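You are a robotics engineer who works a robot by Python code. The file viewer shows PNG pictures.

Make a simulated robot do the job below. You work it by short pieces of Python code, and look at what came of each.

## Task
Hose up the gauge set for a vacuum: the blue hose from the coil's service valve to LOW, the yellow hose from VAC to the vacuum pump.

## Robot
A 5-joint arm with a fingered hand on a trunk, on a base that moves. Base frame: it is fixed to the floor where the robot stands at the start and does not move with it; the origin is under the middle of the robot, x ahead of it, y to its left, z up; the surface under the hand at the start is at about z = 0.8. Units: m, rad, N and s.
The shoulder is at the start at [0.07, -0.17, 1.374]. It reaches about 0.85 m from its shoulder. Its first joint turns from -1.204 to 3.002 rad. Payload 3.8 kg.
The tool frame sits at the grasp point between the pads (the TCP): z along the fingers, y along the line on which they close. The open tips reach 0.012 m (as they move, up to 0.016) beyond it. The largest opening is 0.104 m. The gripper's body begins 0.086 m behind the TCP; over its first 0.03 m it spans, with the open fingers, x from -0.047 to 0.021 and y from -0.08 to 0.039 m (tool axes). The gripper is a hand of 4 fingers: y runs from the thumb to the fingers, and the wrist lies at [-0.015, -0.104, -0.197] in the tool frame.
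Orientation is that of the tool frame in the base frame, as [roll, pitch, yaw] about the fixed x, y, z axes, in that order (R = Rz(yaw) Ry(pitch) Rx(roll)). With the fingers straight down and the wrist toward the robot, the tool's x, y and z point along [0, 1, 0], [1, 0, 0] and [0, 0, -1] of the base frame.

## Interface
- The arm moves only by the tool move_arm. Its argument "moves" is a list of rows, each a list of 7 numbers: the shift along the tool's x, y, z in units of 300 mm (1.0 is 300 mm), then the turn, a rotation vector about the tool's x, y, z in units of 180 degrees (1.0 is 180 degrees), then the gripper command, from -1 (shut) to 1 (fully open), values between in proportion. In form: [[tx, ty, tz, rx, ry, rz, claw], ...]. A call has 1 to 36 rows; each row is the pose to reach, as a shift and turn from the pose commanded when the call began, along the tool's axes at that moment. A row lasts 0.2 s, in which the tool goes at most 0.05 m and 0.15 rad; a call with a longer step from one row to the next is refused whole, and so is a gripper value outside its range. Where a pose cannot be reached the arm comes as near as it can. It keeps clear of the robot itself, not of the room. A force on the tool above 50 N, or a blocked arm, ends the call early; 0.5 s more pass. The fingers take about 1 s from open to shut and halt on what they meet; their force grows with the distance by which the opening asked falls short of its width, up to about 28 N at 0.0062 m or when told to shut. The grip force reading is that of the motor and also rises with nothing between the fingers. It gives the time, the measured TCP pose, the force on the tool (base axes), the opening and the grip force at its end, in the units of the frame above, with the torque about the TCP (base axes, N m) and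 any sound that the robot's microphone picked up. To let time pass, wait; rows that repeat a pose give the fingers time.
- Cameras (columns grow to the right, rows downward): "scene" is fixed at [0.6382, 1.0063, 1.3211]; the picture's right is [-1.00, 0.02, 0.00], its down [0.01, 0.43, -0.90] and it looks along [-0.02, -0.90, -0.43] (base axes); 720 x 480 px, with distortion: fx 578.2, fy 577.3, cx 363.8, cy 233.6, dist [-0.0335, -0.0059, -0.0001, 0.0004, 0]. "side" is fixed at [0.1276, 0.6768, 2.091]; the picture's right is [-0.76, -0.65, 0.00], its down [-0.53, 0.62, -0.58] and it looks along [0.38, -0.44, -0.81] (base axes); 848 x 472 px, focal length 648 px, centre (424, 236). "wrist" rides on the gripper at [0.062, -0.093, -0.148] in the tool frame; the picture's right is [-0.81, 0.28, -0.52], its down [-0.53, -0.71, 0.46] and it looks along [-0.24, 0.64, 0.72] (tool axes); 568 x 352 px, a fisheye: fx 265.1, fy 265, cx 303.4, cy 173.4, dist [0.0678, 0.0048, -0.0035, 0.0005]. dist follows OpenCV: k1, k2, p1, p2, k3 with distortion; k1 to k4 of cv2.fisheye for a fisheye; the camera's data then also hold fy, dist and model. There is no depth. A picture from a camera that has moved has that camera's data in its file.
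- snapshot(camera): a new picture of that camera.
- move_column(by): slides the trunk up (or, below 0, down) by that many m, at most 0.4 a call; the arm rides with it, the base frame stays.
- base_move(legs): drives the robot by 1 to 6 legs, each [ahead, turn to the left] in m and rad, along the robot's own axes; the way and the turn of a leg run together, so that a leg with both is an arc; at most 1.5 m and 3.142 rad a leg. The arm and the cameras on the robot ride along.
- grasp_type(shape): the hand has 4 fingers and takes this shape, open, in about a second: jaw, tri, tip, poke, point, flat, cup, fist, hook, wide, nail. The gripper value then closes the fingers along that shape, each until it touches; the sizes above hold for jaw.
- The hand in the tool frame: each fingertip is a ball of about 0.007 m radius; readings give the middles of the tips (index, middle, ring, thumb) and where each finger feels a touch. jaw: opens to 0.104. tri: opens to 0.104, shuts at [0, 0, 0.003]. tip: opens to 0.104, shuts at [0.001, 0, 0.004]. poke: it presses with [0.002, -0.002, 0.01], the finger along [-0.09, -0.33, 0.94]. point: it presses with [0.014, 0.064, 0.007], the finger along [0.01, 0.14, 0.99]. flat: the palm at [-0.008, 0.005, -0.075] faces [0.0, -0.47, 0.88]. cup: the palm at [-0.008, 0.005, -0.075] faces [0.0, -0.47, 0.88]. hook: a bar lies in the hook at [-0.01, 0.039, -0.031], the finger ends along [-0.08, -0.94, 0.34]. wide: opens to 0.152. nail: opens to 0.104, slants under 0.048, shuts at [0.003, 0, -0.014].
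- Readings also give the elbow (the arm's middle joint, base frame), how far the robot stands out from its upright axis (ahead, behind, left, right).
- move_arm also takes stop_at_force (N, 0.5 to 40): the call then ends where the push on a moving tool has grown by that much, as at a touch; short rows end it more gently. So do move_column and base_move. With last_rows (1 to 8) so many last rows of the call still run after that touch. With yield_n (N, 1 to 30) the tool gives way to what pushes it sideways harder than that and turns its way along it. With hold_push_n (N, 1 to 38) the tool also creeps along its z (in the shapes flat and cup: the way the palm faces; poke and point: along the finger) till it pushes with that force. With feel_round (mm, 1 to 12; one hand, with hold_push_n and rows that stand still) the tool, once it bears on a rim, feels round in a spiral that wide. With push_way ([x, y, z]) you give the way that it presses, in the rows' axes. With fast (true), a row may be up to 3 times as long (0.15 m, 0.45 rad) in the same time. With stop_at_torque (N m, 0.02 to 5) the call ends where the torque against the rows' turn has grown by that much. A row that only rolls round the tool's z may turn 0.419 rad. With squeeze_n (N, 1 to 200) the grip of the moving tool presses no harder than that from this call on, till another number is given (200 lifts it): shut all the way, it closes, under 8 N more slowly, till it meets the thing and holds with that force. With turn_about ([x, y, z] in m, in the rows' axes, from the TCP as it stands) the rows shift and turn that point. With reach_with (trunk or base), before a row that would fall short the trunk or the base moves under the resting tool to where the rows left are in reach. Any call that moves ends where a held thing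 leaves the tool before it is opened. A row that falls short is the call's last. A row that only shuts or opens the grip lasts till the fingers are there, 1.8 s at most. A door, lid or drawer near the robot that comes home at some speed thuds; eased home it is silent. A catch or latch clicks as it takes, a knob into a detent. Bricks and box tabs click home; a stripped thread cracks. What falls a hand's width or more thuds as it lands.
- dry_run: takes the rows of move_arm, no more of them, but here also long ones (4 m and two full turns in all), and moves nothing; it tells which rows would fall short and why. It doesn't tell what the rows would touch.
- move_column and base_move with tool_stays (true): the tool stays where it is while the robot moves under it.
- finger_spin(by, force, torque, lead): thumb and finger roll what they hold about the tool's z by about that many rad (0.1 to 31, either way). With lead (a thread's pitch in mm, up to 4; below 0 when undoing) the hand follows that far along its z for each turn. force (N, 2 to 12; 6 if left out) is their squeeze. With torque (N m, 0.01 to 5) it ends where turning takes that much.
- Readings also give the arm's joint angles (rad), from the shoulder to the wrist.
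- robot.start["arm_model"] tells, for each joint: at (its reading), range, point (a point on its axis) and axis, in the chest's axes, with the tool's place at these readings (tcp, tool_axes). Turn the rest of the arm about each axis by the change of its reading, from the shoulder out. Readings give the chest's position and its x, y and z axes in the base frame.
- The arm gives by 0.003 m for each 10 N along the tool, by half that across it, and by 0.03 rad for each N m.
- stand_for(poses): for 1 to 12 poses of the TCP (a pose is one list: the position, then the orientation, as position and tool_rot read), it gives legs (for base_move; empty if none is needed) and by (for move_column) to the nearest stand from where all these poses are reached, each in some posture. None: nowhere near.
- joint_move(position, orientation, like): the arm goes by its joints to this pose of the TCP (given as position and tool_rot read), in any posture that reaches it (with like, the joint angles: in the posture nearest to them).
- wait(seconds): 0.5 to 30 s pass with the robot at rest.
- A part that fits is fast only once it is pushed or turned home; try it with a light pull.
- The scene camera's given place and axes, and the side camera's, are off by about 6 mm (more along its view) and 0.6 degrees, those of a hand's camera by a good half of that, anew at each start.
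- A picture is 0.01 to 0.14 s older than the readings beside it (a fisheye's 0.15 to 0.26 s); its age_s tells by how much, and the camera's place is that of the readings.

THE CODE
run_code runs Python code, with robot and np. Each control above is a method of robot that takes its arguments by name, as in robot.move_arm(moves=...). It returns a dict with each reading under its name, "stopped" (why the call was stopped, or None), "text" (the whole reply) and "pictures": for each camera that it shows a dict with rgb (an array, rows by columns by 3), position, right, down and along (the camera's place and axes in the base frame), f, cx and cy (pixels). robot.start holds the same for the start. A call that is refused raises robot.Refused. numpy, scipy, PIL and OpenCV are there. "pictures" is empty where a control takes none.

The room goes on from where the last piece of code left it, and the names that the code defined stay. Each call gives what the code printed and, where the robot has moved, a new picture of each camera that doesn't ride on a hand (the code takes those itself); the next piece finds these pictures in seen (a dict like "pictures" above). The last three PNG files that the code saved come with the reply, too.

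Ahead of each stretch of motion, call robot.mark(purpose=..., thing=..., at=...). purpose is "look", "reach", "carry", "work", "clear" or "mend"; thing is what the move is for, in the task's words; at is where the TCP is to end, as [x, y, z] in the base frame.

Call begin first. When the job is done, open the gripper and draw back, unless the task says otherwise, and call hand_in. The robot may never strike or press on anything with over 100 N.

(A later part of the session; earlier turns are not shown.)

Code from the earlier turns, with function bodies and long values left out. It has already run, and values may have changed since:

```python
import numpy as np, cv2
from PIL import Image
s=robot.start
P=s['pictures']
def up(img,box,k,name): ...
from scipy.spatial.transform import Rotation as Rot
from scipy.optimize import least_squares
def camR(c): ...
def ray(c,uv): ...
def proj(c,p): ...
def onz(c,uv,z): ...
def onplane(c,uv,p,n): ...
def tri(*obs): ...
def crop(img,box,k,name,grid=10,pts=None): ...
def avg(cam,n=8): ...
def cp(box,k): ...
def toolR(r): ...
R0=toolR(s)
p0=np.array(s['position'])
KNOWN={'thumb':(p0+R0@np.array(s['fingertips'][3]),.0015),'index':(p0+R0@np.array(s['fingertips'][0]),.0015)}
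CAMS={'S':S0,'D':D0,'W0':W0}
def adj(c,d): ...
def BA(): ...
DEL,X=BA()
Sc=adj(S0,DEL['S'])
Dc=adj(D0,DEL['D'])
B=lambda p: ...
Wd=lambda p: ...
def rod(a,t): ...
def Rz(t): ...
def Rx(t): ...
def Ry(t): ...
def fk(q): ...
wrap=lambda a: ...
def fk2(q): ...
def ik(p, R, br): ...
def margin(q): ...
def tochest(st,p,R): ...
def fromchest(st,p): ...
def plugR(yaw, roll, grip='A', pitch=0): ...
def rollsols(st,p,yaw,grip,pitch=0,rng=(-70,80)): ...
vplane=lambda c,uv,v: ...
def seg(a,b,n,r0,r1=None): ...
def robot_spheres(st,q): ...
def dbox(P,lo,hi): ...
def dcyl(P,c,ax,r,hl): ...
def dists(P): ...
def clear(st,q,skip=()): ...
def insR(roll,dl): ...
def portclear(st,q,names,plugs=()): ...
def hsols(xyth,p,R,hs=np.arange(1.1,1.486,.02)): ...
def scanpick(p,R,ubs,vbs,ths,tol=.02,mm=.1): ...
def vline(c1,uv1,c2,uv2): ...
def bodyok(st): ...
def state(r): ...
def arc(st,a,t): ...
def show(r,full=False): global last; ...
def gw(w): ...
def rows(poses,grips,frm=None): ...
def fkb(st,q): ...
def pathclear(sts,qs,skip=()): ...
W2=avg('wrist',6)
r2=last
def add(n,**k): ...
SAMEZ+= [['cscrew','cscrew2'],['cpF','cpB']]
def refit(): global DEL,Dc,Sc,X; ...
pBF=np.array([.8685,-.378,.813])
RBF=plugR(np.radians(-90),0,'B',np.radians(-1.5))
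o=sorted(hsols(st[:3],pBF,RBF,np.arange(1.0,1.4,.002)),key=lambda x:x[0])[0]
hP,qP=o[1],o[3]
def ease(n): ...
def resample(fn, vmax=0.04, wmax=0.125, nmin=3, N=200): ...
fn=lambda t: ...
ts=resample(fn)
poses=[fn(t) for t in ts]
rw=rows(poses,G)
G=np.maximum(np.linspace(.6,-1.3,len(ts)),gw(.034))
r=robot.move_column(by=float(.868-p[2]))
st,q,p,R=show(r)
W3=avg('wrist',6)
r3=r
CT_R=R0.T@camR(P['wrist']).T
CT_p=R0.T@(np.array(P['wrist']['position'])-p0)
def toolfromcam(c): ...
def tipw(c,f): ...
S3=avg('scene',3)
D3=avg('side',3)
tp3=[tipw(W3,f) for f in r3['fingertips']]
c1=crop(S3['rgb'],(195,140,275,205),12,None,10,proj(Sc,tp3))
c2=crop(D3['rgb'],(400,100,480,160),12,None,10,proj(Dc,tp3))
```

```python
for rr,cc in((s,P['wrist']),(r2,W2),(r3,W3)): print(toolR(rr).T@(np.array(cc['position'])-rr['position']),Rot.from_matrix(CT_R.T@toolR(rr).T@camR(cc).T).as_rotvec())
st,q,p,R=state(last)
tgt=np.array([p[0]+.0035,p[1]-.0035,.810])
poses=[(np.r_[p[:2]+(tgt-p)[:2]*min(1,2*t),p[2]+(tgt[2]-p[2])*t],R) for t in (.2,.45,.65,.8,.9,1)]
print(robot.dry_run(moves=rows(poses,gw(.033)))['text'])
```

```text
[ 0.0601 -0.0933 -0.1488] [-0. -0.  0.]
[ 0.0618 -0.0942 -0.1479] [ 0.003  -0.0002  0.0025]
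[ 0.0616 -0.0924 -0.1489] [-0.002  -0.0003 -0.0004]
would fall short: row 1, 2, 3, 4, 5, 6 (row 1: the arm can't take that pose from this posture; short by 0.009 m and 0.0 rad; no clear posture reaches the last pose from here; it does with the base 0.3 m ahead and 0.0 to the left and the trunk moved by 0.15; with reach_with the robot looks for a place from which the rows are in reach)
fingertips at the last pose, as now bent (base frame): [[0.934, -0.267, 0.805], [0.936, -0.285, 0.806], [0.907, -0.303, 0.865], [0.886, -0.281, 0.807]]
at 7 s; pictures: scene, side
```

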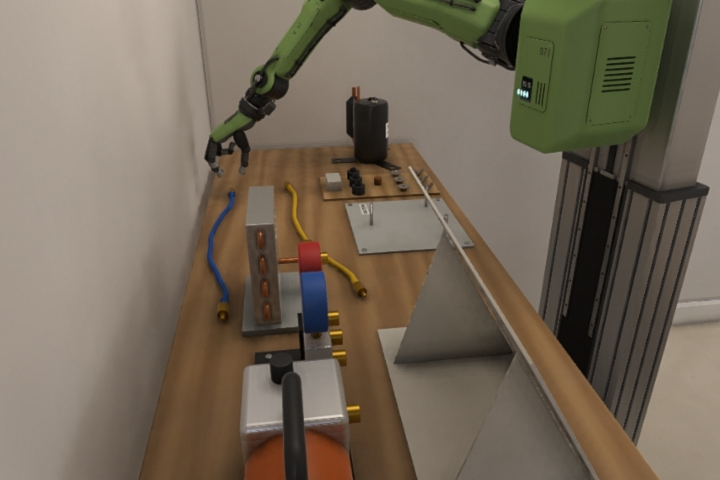

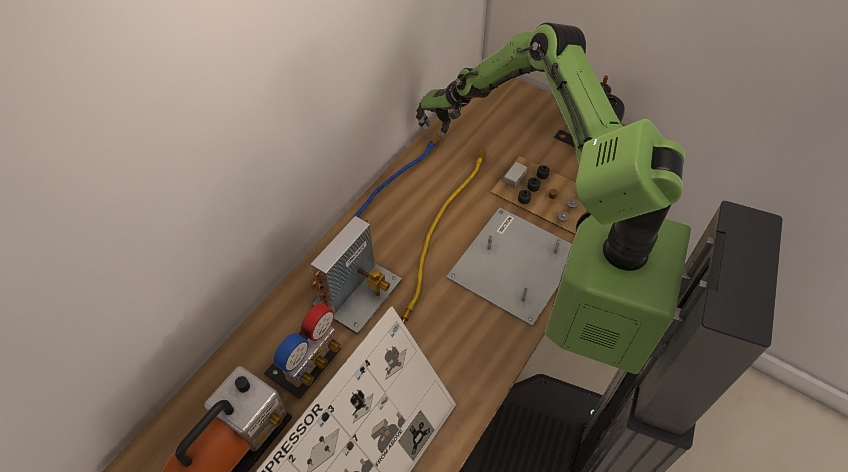

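```python
def solve5(st,q0,pt,ax,pt_tool=np.zeros(3),ax_tool=np.array([1.,0,0])):
    # put a tool point at pt and a tool axis along ax; the roll about that axis is free
    def res(q):
        p_,R_=fkb(st,q);return np.r_[(p_+R_@pt_tool-pt)/.1,R_@ax_tool-ax]
    o=least_squares(res,q0,xtol=1e-12,ftol=1e-12);assert o.cost<1e-8,o.cost
    return o.x
def qrows(st,q,qs,grips): return rows([fkb(st,x) for x in qs],grips,frm=fkb(st,q))
pm,Rm=fkb(st,q);print(pm,p)
q1=solve5(st,q,pm+[.0035,-.0035,-.002],Rm[:,0]);print(q1,fkb(st,q1)[1][:,1])
r=robot.move_arm(moves=qrows(st,q,[q1],gw(.031)));st,q,p,R=show(r)
r=robot.move_column(by=float(.8085-p[2]),stop_at_force=3);st,q,p,R=show(r)
W4=avg('wrist',4);r4=r
crop(W4['rgb'],(220,150,360,290),7,'b.png',10)
```

```text
[ 0.8701 -0.3761  0.8679] [ 0.8695 -0.3761  0.8673]
[-1.0979  2.2794  1.2751  0.1028  2.4547] [ 0.9995 -0.0028 -0.0313]
t 7.7 stopped None | base [0.2123 0.0098] hd 12.5 h 1.1931 q [-1.103  2.283  1.271  0.106  2.457]
  tcp [ 0.8728 -0.3786  0.8656] x [ 0.0032  0.9996 -0.027 ] y [ 0.9994 -0.0042 -0.0356] F [-0.1987  0.0226 -1.    ] M [-0.0287  0.0133  0.01  ] w 0.0314 gf 0.1
   fingertips: [[0.009, 0.0228, 0.0038], [-0.0084, 0.0226, 0.0038], [-0.0246, -0.007, -0.0557], [0.0, -0.023, 0.0025]]
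   joints allow a turn about the tool's z of: [0.0, 0.0]
t 11.5 stopped the force on the tool changed by as much as was asked; the commanded pose is now the measured one | base [0.212  0.0104] hd 12.5 h 1.1401 q [-1.098  2.279  1.271  0.108  2.454]
  tcp [ 0.8738 -0.3802  0.8138] x [-0.0008  0.9997 -0.024 ] y [ 0.9994 -0.     -0.0336] F [-0.8942  0.1019  0.7   ] M [ 0.0054 -0.0409  0.    ] w 0.0313 gf 0.1
   fingertips: [[0.009, 0.0228, 0.0038], [-0.0084, 0.0226, 0.0038], [-0.0249, -0.0066, -0.0553], [0.0008, -0.0238, 0.0029]]
   stopped: the force on the tool changed by as much as was asked; the commanded pose is now the measured one
at 11 s; pictures: scene, side, b.png
```

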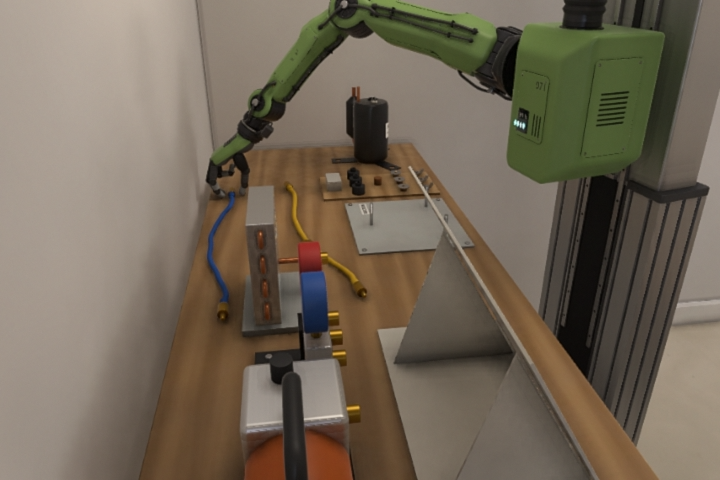

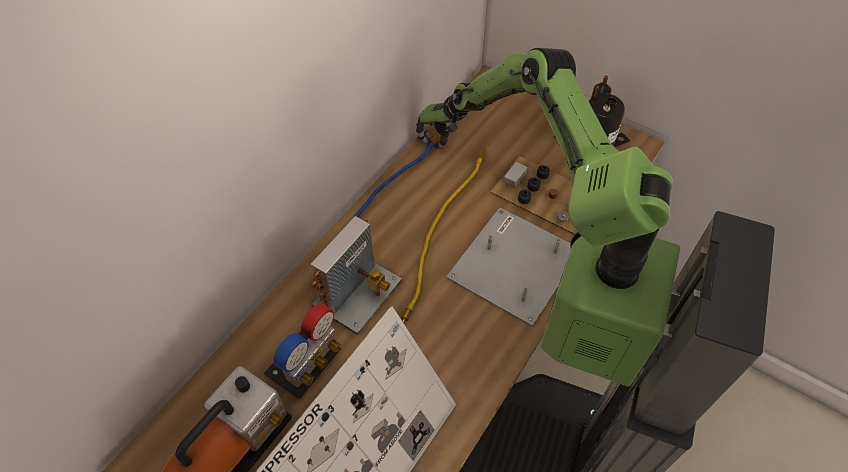

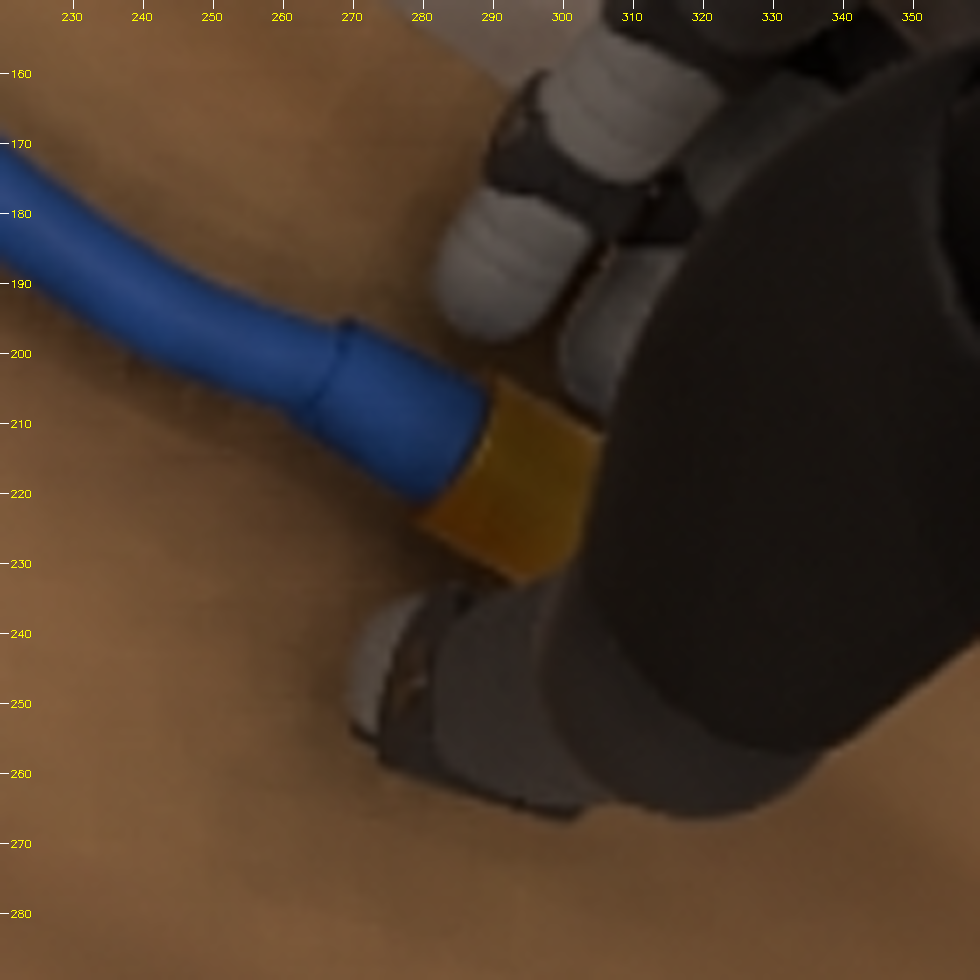

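```python
def intool(c,pw):
    R_=camR(c).T@CT_R.T;p_=np.array(c['position'])-R_@np.array([.0617,-.0933,-.1483]);return R_.T@(pw-p_)
CT_p=np.array([.0617,-.0933,-.1483])
W4c=adj(W4,DEL['W'])
for uv in[(284.7,213.5),(266,203)]: print(intool(W4,onz(W4c,uv,.8105)))
d_=np.linalg.norm(onz(W4c,(284.7,213.5),.8105)-W4c['position']);print('dia',d_*np.arccos(ray(W4c,(290.5,202.8))[1]@ray(W4c,(279,223.8))[1]))
r=robot.move_arm(moves=[[0,0,0,0,0,0,-1]]);st,q,p,R=show(r)
W5=avg('wrist',4);r5=r
crop(W5['rgb'],(220,150,360,290),7,'b.png',10)
```

```text
[0.008  0.0012 0.0024]
[0.0236 0.0003 0.0021]
dia 0.01700791367627067
t 13.0 stopped None | base [0.2121 0.0105] hd 12.5 h 1.1401 q [-1.1    2.279  1.271  0.108  2.454]
  tcp [ 0.8733 -0.3797  0.8117] x [ 0.0012  0.9997 -0.024 ] y [ 0.9994 -0.002  -0.0336] F [-1.1244  0.732   0.3   ] M [0.0111 0.0088 0.05  ] w 0.0117 gf 19.3
   mean force: [0.3, -0.2, 0.53]
   fingertips: [[0.0085, 0.0117, 0.0032], [-0.0087, 0.0131, 0.0037], [-0.0242, -0.0067, -0.0596], [-0.0005, -0.0131, 0.003]]
   touch: [[0.0063, 0.0086, 0.0027], [-0.0084, 0.0082, 0.0022], -, [0.0005, -0.0091, 0.0034]]
   joints allow a turn about the tool's z of: [0.0, 0.0]
at 13 s; pictures: scene, side, b.png
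```

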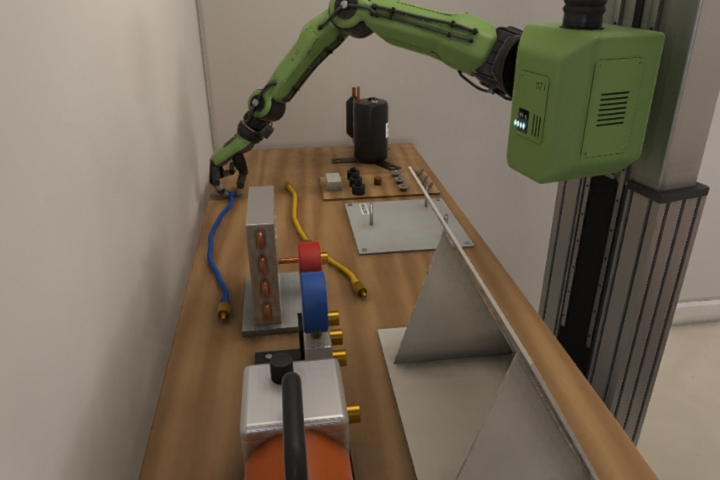

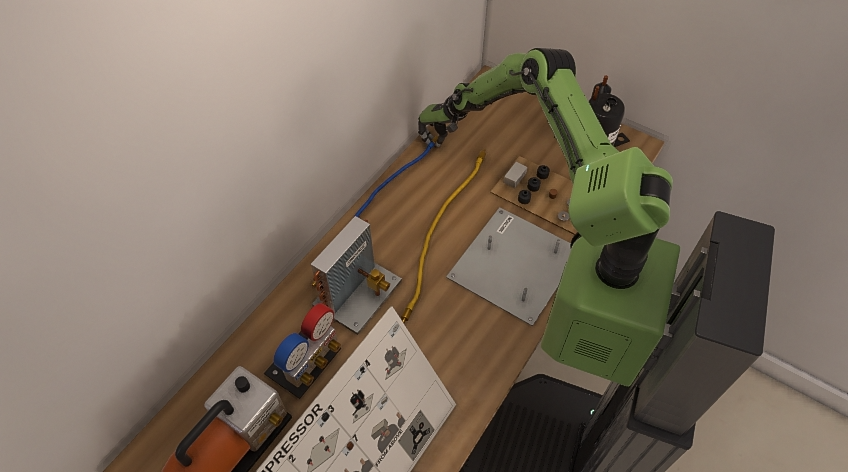

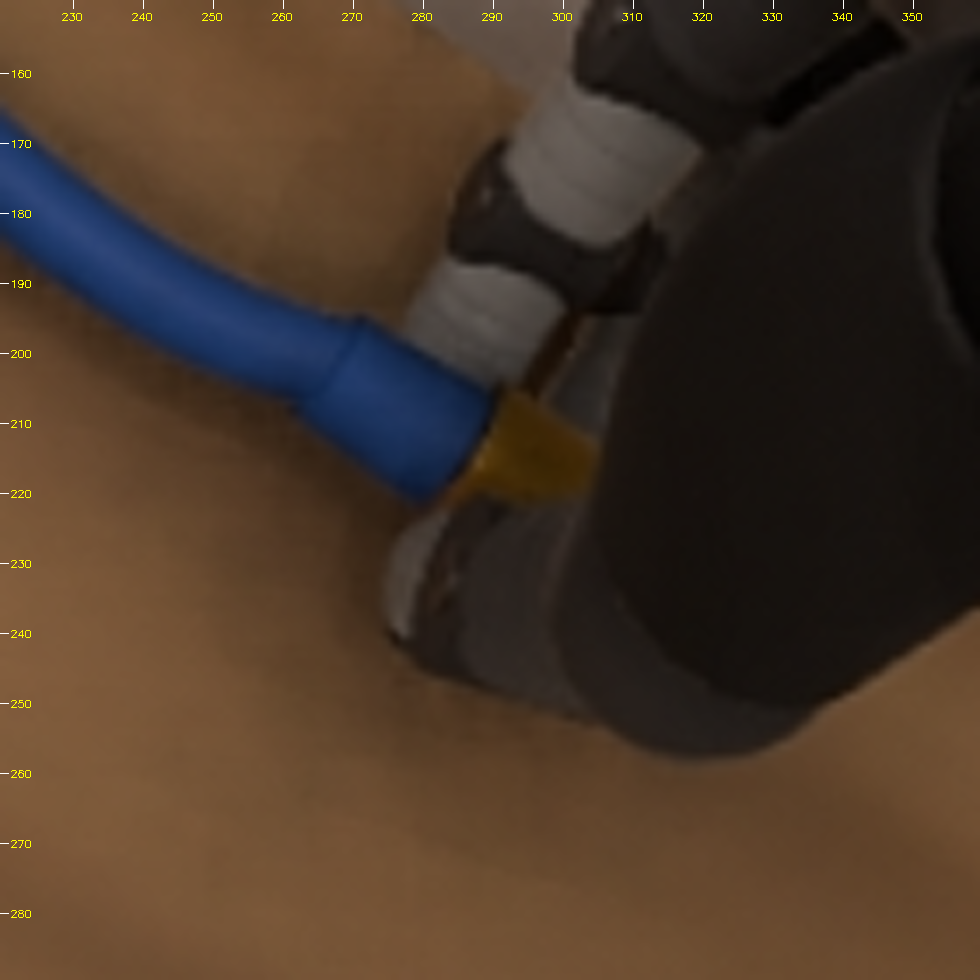

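```python
robot.mark(purpose='carry',thing="blue hose end to the coil's service valve",at=[float(x) for x in Wd([.65,.088,.872])])
r=robot.move_column(by=.335);st,q,p,R=show(r)
W6=avg('wrist',4);r6=r;S6=avg('scene',3);D6=avg('side',3)
crop(W6['rgb'],(0,0,568,352),2,'a.png',20)
crop(S6['rgb'],(150,0,400,330),3,'b.png',20)
```

```text
t 17.7 stopped the held thing left the tool; the commanded pose is now the measured one | base [0.2124 0.0107] hd 12.5 h 1.4759 q [-1.098  2.278  1.271  0.108  2.454]
  tcp [ 0.8726 -0.3805  1.1474] x [ 0.0012  0.9997 -0.025 ] y [ 0.9994 -0.0021 -0.0346] F [-0.1308  0.6188  0.4   ] M [0.0619 0.0131 0.02  ] w 0.0 gf 1.4
   fingertips: [[0.0089, 0.0081, 0.0044], [-0.0088, 0.0021, 0.0038], [-0.0245, -0.0069, -0.0563], [0.0017, -0.0032, 0.0038]]
   heard: thud
   stopped: the held thing left the tool; the commanded pose is now the measured one
at 18 s; pictures: scene, side, a.png, b.png
```

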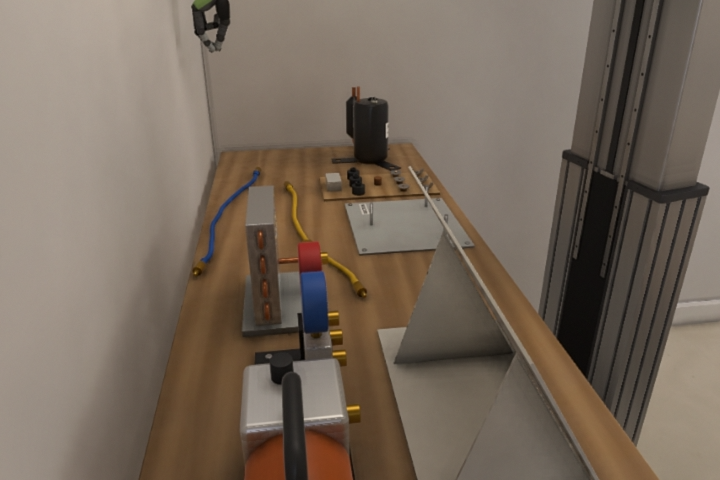

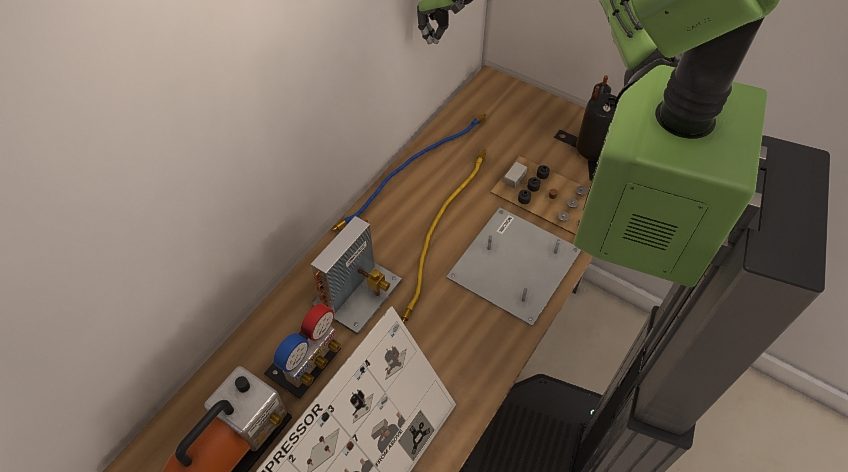

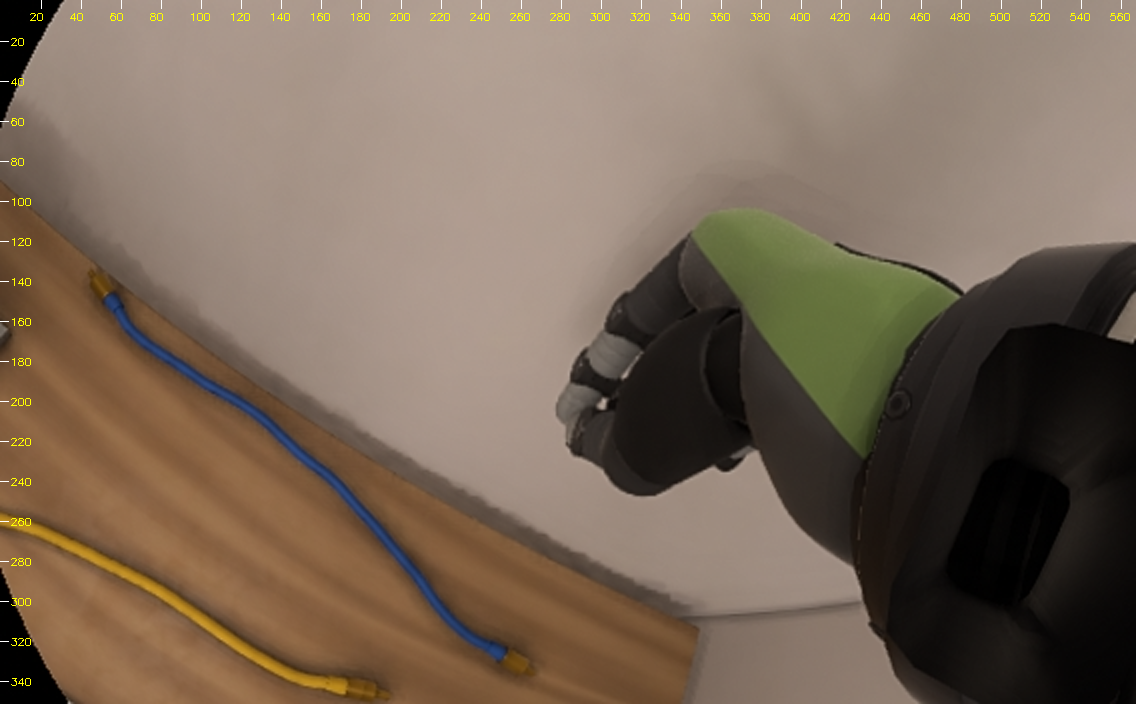

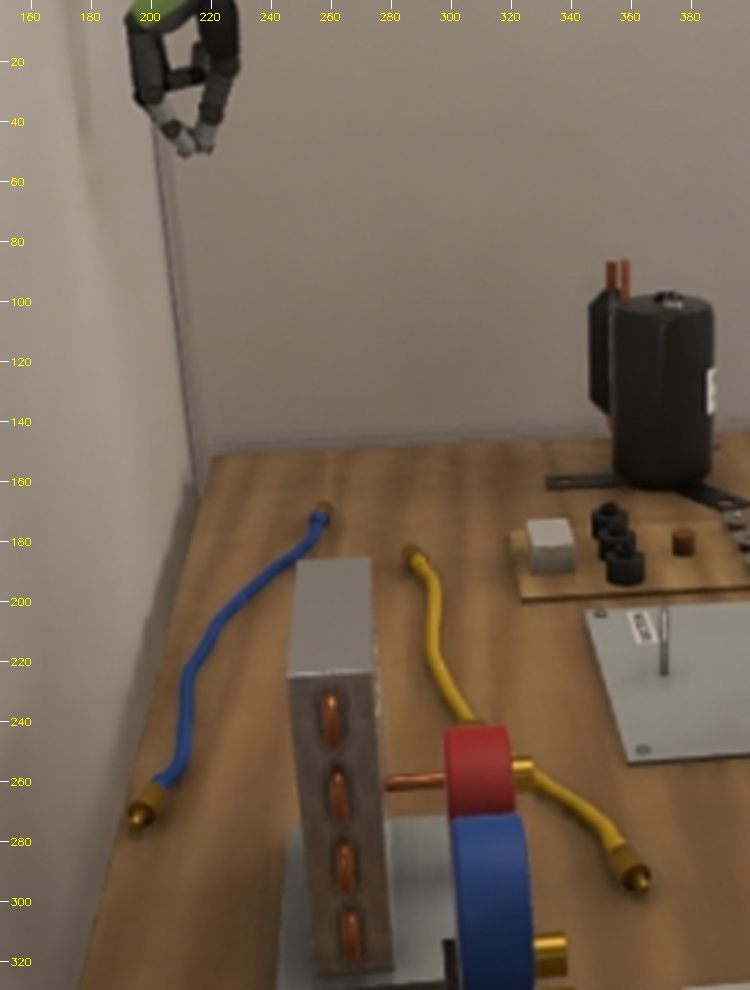

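```python
from scipy import ndimage as ndi
def huemask(img,col):
    hsv=cv2.cvtColor(img,cv2.COLOR_RGB2HSV).astype(int)
    if col=='blue': return (hsv[...,0]>100)&(hsv[...,0]<125)&(hsv[...,1]>110)&(hsv[...,2]>30)
    return (hsv[...,0]>=19)&(hsv[...,0]<32)&(hsv[...,1]>165)&(hsv[...,2]>90)
def groundpts(c,col,z=.8075):
    vv,uu=np.nonzero(huemask(c['rgb'],col));return np.array([B(onz(c,(u_,v_),z)) for u_,v_ in zip(uu,vv)])
W6c=adj(W6,DEL['W']);D6c=adj(D6,DEL['D']);S6c=adj(S6,DEL['S'])
gp=groundpts(W6c,'blue');gd=groundpts(D6c,'blue')
for v_ in np.arange(-.52,0,.03):
    m=np.abs(gp[:,1]-v_)<.005;m2=np.abs(gd[:,1]-v_)<.006
    if m.any(): print(round(v_,2),gp[m,0].mean().round(4),np.ptp(gp[m,0]).round(4),gd[m2,0].mean().round(4) if m2.any() else None)
print('N',[B(onz(W6c,uv,.810)) for uv in[(45,133),(53.5,146),(59,154)]],'F',[B(onz(W6c,uv,.810)) for uv in[(243,324),(251.5,327),(267,335)]])
gy=groundpts(adj(W2,DEL['W']),'yellow')
for v_ in np.arange(-.39,.1,.04):
    m=(np.abs(gy[:,1]-v_)<.005)&(gy[:,0]<.76)&((gy[:,0]<.68)|(v_<0))
    if m.any(): print('y',round(v_,2),gy[m,0].mean().round(4))
print('comp foot',B(onz(D6c,(556,134),.803)),B(onz(D6c,(559,128),.803)))
try:
    import mujoco;print('mujoco available')
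except Exception as ex: print(ex)
try:
    import numba;print('numba')
except Exception as ex: print(ex)
```

```text
-0.49 0.8257 0.0075 0.8224
-0.46 0.8308 0.01 0.827
-0.43 0.8432 0.0106 0.8395
-0.4 0.8587 0.0104 0.854
-0.37 0.8706 0.0103 0.866
-0.34 0.8811 0.0085 0.8763
-0.31 0.8915 0.0084 0.8859
-0.28 0.8963 0.0077 0.8908
-0.25 0.9002 0.0082 0.8952
-0.22 0.9058 0.0072 0.9005
-0.19 0.9062 0.0072 0.9
-0.16 0.903 0.0077 0.8969
-0.13 0.902 0.0077 0.896
-0.1 0.9002 0.0071 0.8943
-0.07 0.9004 0.0073 0.8954
-0.04 0.9087 0.0113 0.9037
N [array([0.9227, 0.0106, 0.81  ]), array([ 0.9137, -0.0234,  0.81  ]), array([ 0.9085, -0.0439,  0.81  ])] F [array([ 0.8226, -0.4938,  0.81  ]), array([ 0.8237, -0.5114,  0.81  ]), array([ 0.8209, -0.5464,  0.81  ])]
y -0.39 0.7347
y -0.35 0.7245
y -0.31 0.725
y -0.27 0.7281
y -0.23 0.7297
y -0.19 0.7257
y -0.15 0.7191
y -0.11 0.7096
y -0.07 0.694
y -0.03 0.6765
y 0.01 0.6545
y 0.05 0.638
comp foot [ 0.615  -0.5968  0.803 ] [ 0.6188 -0.622   0.803 ]
mujoco available
No module named 'numba'
at 18 s; pictures: none, as the robot has not moved
```

```python
st,q,p,R=state(last)
hv=np.arange(-.47,-.06,.01);hu=np.array([gp[np.abs(gp[:,1]-v_)<.006,0].mean() for v_ in hv])
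for v_ in(-.36,-.33,-.30,-.28):
    u_=np.interp(v_,hv,hu);dr=np.arctan2(.06,np.interp(v_+.03,hv,hu)-np.interp(v_-.03,hv,hu))
    for dy in(0,8):
      for roll in(0,-5):
        for pit in(0,5):
            Rg=plugR(dr+np.radians(dy),np.radians(roll),'A',np.radians(pit))
            o=sorted(hsols(st[:3],[u_,v_,.811],Rg,np.arange(1.0,1.4,.004)),key=lambda x:x[0])
            if o and o[0][0]<.01: print(v_,round(u_,3),round(np.degrees(dr)),dy,roll,pit,round(o[0][1],3),o[0][2],o[0][3].round(2),round(clear((*st[:3],o[0][1]),o[0][3])['wall'],3))
```

```text
-0.36 0.874 70 8 0 5 1.148 1 [-1.11  2.3   1.36 -0.03  2.71] 0.021
-0.36 0.874 70 8 -5 5 1.132 1 [-1.03  2.25  1.45 -0.16  2.64] 0.024
-0.33 0.885 72 8 0 5 1.14 1 [-1.1   2.36  1.38 -0.04  2.74] 0.01
-0.33 0.885 72 8 -5 5 1.124 1 [-1.03  2.32  1.47 -0.16  2.68] 0.014
-0.3 0.894 78 0 -5 5 1.14 1 [-1.11  2.42  1.47 -0.23  2.82] 0.005
-0.3 0.894 78 8 0 0 1.148 1 [-1.15  2.46  1.38 -0.07  2.71] -0.002
-0.3 0.894 78 8 0 5 1.112 1 [-1.04  2.4   1.4   0.02  2.68] -0.001
-0.3 0.894 78 8 -5 0 1.128 1 [-1.07  2.42  1.48 -0.19  2.65] 0.002
-0.3 0.894 78 8 -5 5 1.092 1 [-0.96  2.35  1.49 -0.09  2.62] 0.002
-0.28 0.896 82 0 0 5 1.14 1 [-1.12  2.48  1.41 -0.08  2.83] -0.002
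-0.28 0.896 82 0 -5 5 1.12 1 [-1.05  2.44  1.51 -0.2   2.78] 0.001
-0.28 0.896 82 8 0 0 1.136 1 [-1.11  2.49  1.4  -0.05  2.68] -0.004
-0.28 0.896 82 8 0 5 1.092 1 [-0.99  2.42  1.42  0.06  2.65] -0.004
-0.28 0.896 82 8 -5 0 1.112 1 [-1.03  2.44  1.51 -0.17  2.62] -0.001
-0.28 0.896 82 8 -5 5 1.076 1 [-0.92  2.38  1.51 -0.06  2.6 ] -0.001
at 18 s; pictures: none, as the robot has not moved
```

```python
v_=-.345;u_=np.interp(v_,hv,hu);pG=np.array([u_,v_,.811]);Rg=plugR(np.radians(77),np.radians(-3),'A',np.radians(4))
o=sorted(hsols(st[:3],pG,Rg,np.arange(1.0,1.4,.001)),key=lambda x:x[0])[0];print(pG,o,clear((*st[:3],o[1]),o[3])['wall'])
qP=o[3];fn=lambda t:fkb(st,q+(qP-q)*t);ts=resample(fn);qs=[q+(qP-q)*t for t in ts]
robot.mark(purpose='mend',thing='blue hose, draw it away from the wall after the slip',at=[float(x) for x in Wd(pG)])
r=robot.move_arm(moves=qrows(st,q,qs,gw(.028)));st,q,p,R=show(r)
assert r['stopped'] is None and np.linalg.norm(p[:2]-pG[:2])<.006
r=robot.move_column(by=float(.85-p[2]));st,q,p,R=show(r)
W7=avg('wrist',4);W7c=adj(W7,DEL['W'])
g7=groundpts(W7c,'blue',.8065);g7t=np.array([intool(W7,Wd(x)) for x in g7])
for x_ in(-.04,-.02,-.01,0,.01,.02,.04):
    m=np.abs(g7t[:,0]-x_)<.002
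    if m.any(): print(x_,g7t[m].mean(0),np.ptp(g7t[m,1]))
print('below tcp',intool(W7,Wd([p[0],p[1],.8065])))
crop(W7['rgb'],(120,80,420,352),3,'a.png',20)
```

```text
[ 0.8795 -0.345   0.811 ] (np.float64(7.431729049217608e-05), np.float64(1.1529999999999831), 1, array([-1.1251,  2.3342,  1.4139, -0.1606,  2.7464])) 0.018552557794386033
t 19.2 stopped None | base [0.2124 0.0107] hd 12.5 h 1.4759 q [-1.126  2.334  1.421 -0.169  2.747]
  tcp [ 0.8785 -0.3461  1.1326] x [0.2208 0.9727 0.0709] y [ 0.9729 -0.2248  0.0544] F [-0.4289  0.6527 -0.1   ] M [-0.0363  0.0343 -0.05  ] w 0.0266 gf 0.1
   fingertips: [[0.0076, 0.02, 0.0036], [-0.0086, 0.021, 0.0041], [-0.0259, -0.0067, -0.0546], [0.0002, -0.0224, 0.0033]]
   joints allow a turn about the tool's z of: [0.0, 0.0]
t 23.0 stopped None | base [0.2119 0.0102] hd 12.5 h 1.1939 q [-1.129  2.335  1.419 -0.169  2.749]
  tcp [ 0.8781 -0.3443  0.8496] x [0.2238 0.9722 0.0689] y [ 0.9724 -0.2275  0.0524] F [ 0.1082 -0.8175  0.1   ] M [ 0.0321  0.0165 -0.01  ] w 0.0266 gf 0.1
   fingertips: [[0.0076, 0.02, 0.0036], [-0.0086, 0.021, 0.0041], [-0.0259, -0.0067, -0.0546], [0.0002, -0.0224, 0.0033]]
-0.04 [-0.0401 -0.0089  0.0406] 0.006034319630566973
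0 [-0.     -0.0019  0.0438] 0.009720855242771437
0.01 [ 0.01   -0.0011  0.0446] 0.009715534202080529
0.02 [ 0.02   -0.0002  0.0453] 0.009695962175835376
0.04 [0.04   0.001  0.0468] 0.009745881948110446
below tcp [-0.0025 -0.0025  0.0436]
at 23 s; pictures: scene, side, a.png
```

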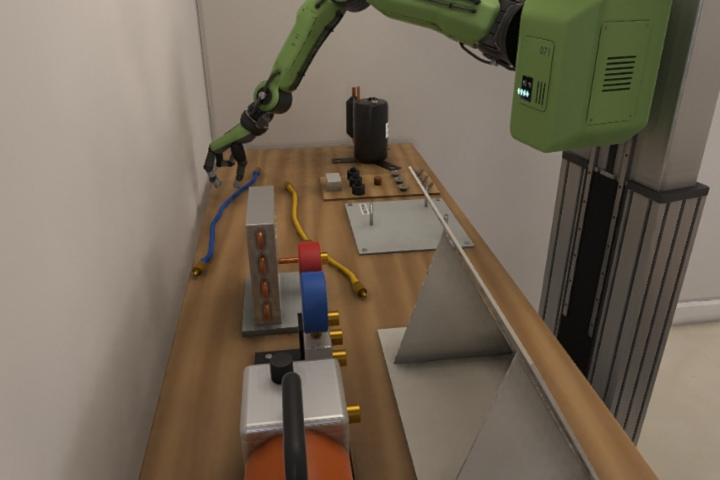

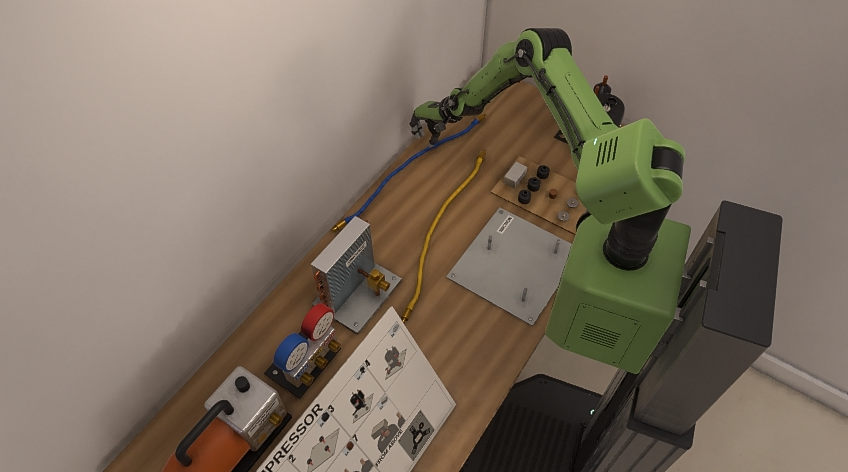

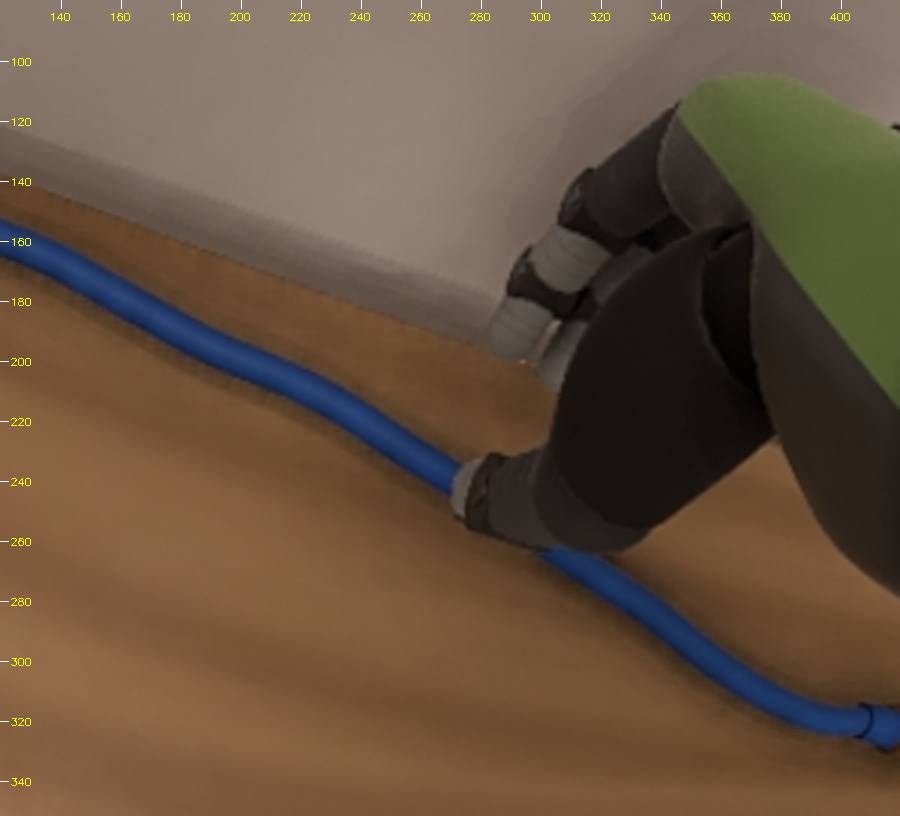

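```python
r=robot.move_column(by=float(.808-p[2]),stop_at_force=3);st,q,p,R=show(r)
r=robot.move_arm(moves=[[0,0,0,0,0,0,-1]],squeeze_n=12);st,q,p,R=show(r)
assert r['gripper_width']>.002
r=robot.move_column(by=.04);st,q,p,R=show(r)
W8=avg('wrist',4);S8=avg('scene',3);D8=avg('side',3);r8=r
crop(W8['rgb'],(0,0,568,352),2,'a.png',20)
crop(S8['rgb'],(180,130,300,290),6,'b.png',20)
crop(D8['rgb'],(320,90,500,250),6,'c.png',20)
```

```text
t 26.1 stopped the force on the tool changed by as much as was asked; the commanded pose is now the measured one | base [0.2113 0.011 ] hd 12.5 h 1.1571 q [-1.129  2.335  1.414 -0.164  2.749]
  tcp [ 0.8795 -0.3462  0.8133] x [0.2238 0.9721 0.0699] y [ 0.9723 -0.2276  0.0534] F [ 0.2528 -0.4314  1.4   ] M [ 0.0088 -0.0111  0.02  ] w 0.0269 gf 0.0
   fingertips: [[0.0076, 0.02, 0.0036], [-0.0086, 0.021, 0.0041], [-0.0259, -0.0067, -0.0546], [0.0002, -0.0224, 0.0033]]
   touch: [-, -, -, [0.003, -0.025, 0.0112]]
   stopped: the force on the tool changed by as much as was asked; the commanded pose is now the measured one
t 27.4 stopped None | base [0.2113 0.0111] hd 12.5 h 1.1572 q [-1.127  2.335  1.41  -0.166  2.749]
  tcp [ 0.8812 -0.3471  0.8154] x [0.2228 0.9726 0.0669] y [ 0.9722 -0.2268  0.0584] F [ 0.4603 -1.2602  6.2   ] M [-0.0772  0.0289  0.01  ] w 0.0 gf 9.0
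   mean force: [0.14, -0.41, 2.35]
   fingertips: [[0.0104, 0.006, 0.0051], [-0.0082, 0.006, 0.0048], [-0.0259, -0.0067, -0.0546], [0.0009, -0.0142, 0.0047]]
   joints allow a turn about the tool's z of: [0.0, 0.0]
Traceback (most recent call last):
  File "code33", line 4, in <module>
    assert r['gripper_width']>.002
           ^^^^^^^^^^^^^^^^^^^^^^^
AssertionError
at 27 s; pictures: scene, side
```

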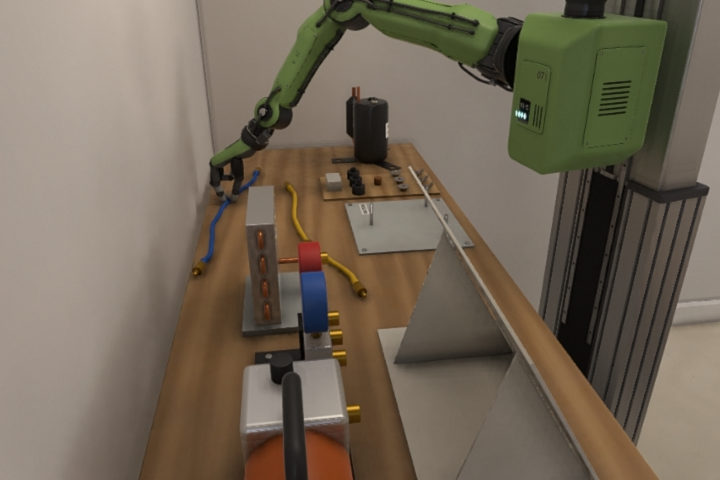

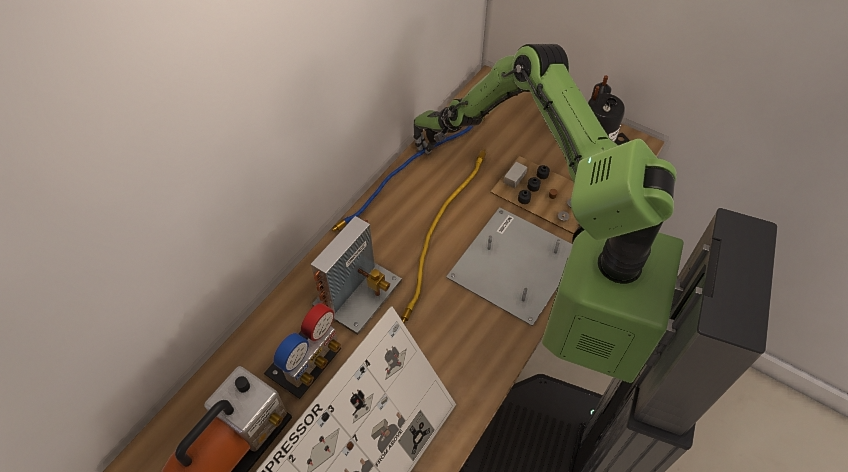

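```python
W8=avg('wrist',4);S8=avg('scene',3)
crop(W8['rgb'],(220,150,360,290),7,'b.png',10)
crop(S8['rgb'],(195,160,260,225),14,'a.png',10)
print(last['text'])
```

```text
t: 27.4
position: [0.9148, -0.2451, 0.8154]
tool_rot: [3.083, -0.067, 1.459]
force: [0.6, -1.2, 6.2]
mean force: [0.14, -0.41, 2.35]
moment: [-0.08, 0.02, 0.01]
gripper_width: 0.0
gripper_force: 9.0
shape: tri
fingertips: [[0.0104, 0.006, 0.0051], [-0.0082, 0.006, 0.0048], [-0.0259, -0.0067, -0.0546], [0.0009, -0.0142, 0.0047]]
joint angles: [-1.127, 2.335, 0.0, 1.41, 0.0, -0.166, 2.749]
elbow: [0.6253, -0.2606, 1.2297]
joints allow a turn about the tool's z of: [0.0, 0.0]
trunk travel left (down, up): [-0.61, 0.33]
robot x, y, heading: [0.2115, 0.0327, 0.331]
stands out: [0.615, 0.272, 0.309, 0.55]
chest position: [0.2087, 0.0349, 1.1572]
chest axes: [[0.9458, 0.3248, 0.0002], [-0.3248, 0.9458, 0.0], [-0.0001, -0.0001, 1.0]]
at 28 s; pictures: b.png, a.png
```

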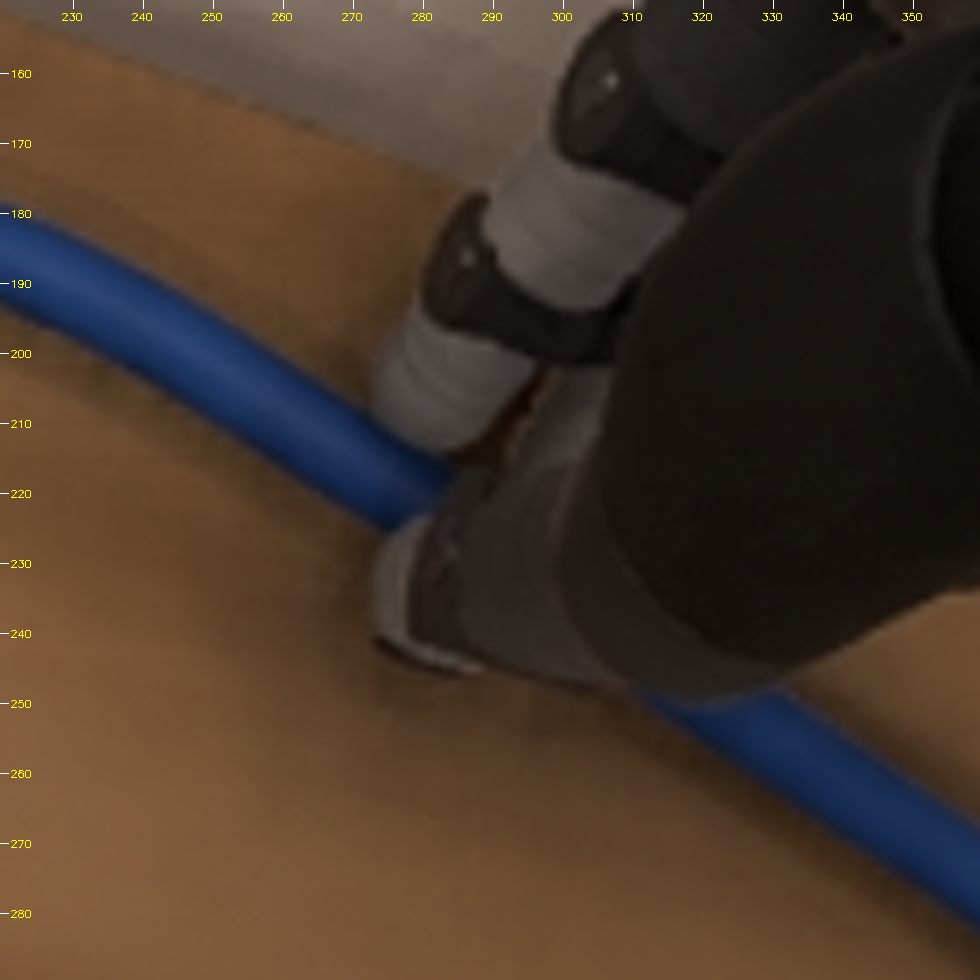

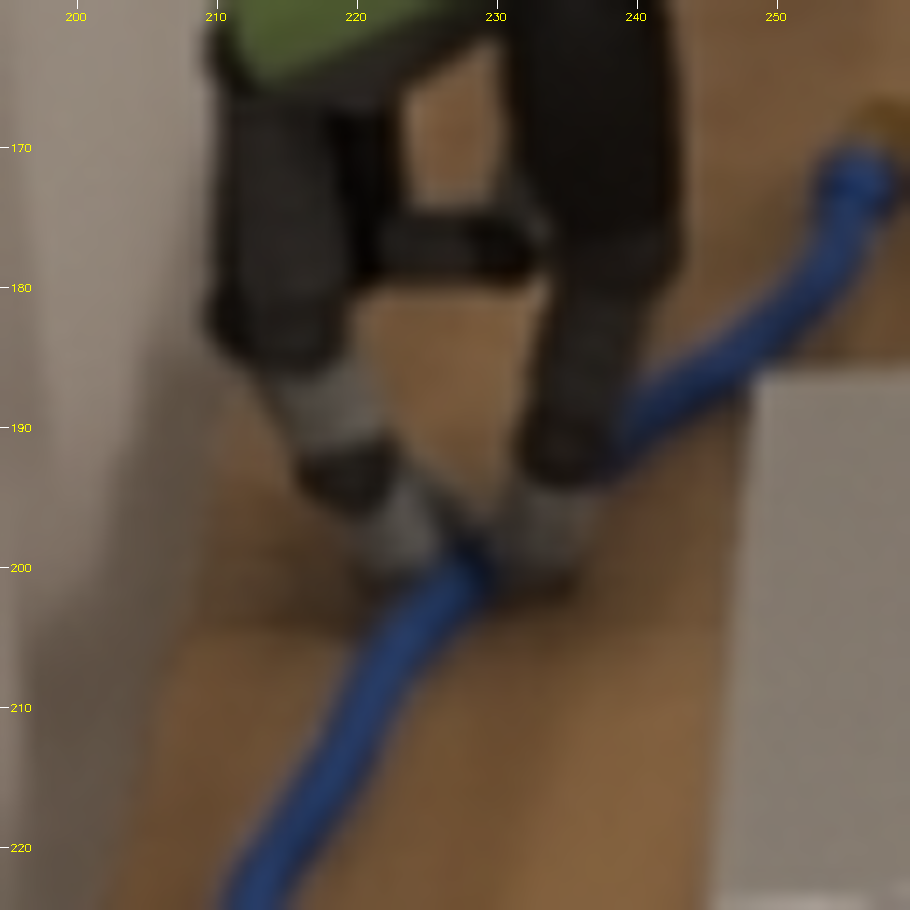

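```python
r=robot.move_column(by=.04);st,q,p,R=show(r)
W8=avg('wrist',4);S8=avg('scene',3);D8=avg('side',3);r8=r
crop(W8['rgb'],(0,0,568,352),2,'a.png',20)
crop(S8['rgb'],(180,130,300,290),6,'b.png',20)
crop(D8['rgb'],(320,90,500,250),6,'c.png',20)
```

```text
t 28.7 stopped None | base [0.213  0.0105] hd 12.5 h 1.1954 q [-1.121  2.332  1.419 -0.166  2.744]
  tcp [ 0.8803 -0.3449  0.8535] x [0.2189 0.9732 0.0709] y [ 0.9733 -0.2229  0.0544] F [0.1019 0.8942 0.2   ] M [ 0.0531  0.0241 -0.01  ] w 0.0 gf 11.8
   fingertips: [[0.01, 0.0059, 0.0051], [-0.0084, 0.0074, 0.0049], [-0.0252, -0.0044, -0.0648], [0.0004, -0.0113, 0.0047]]
at 29 s; pictures: scene, side, a.png, b.png, c.png
```

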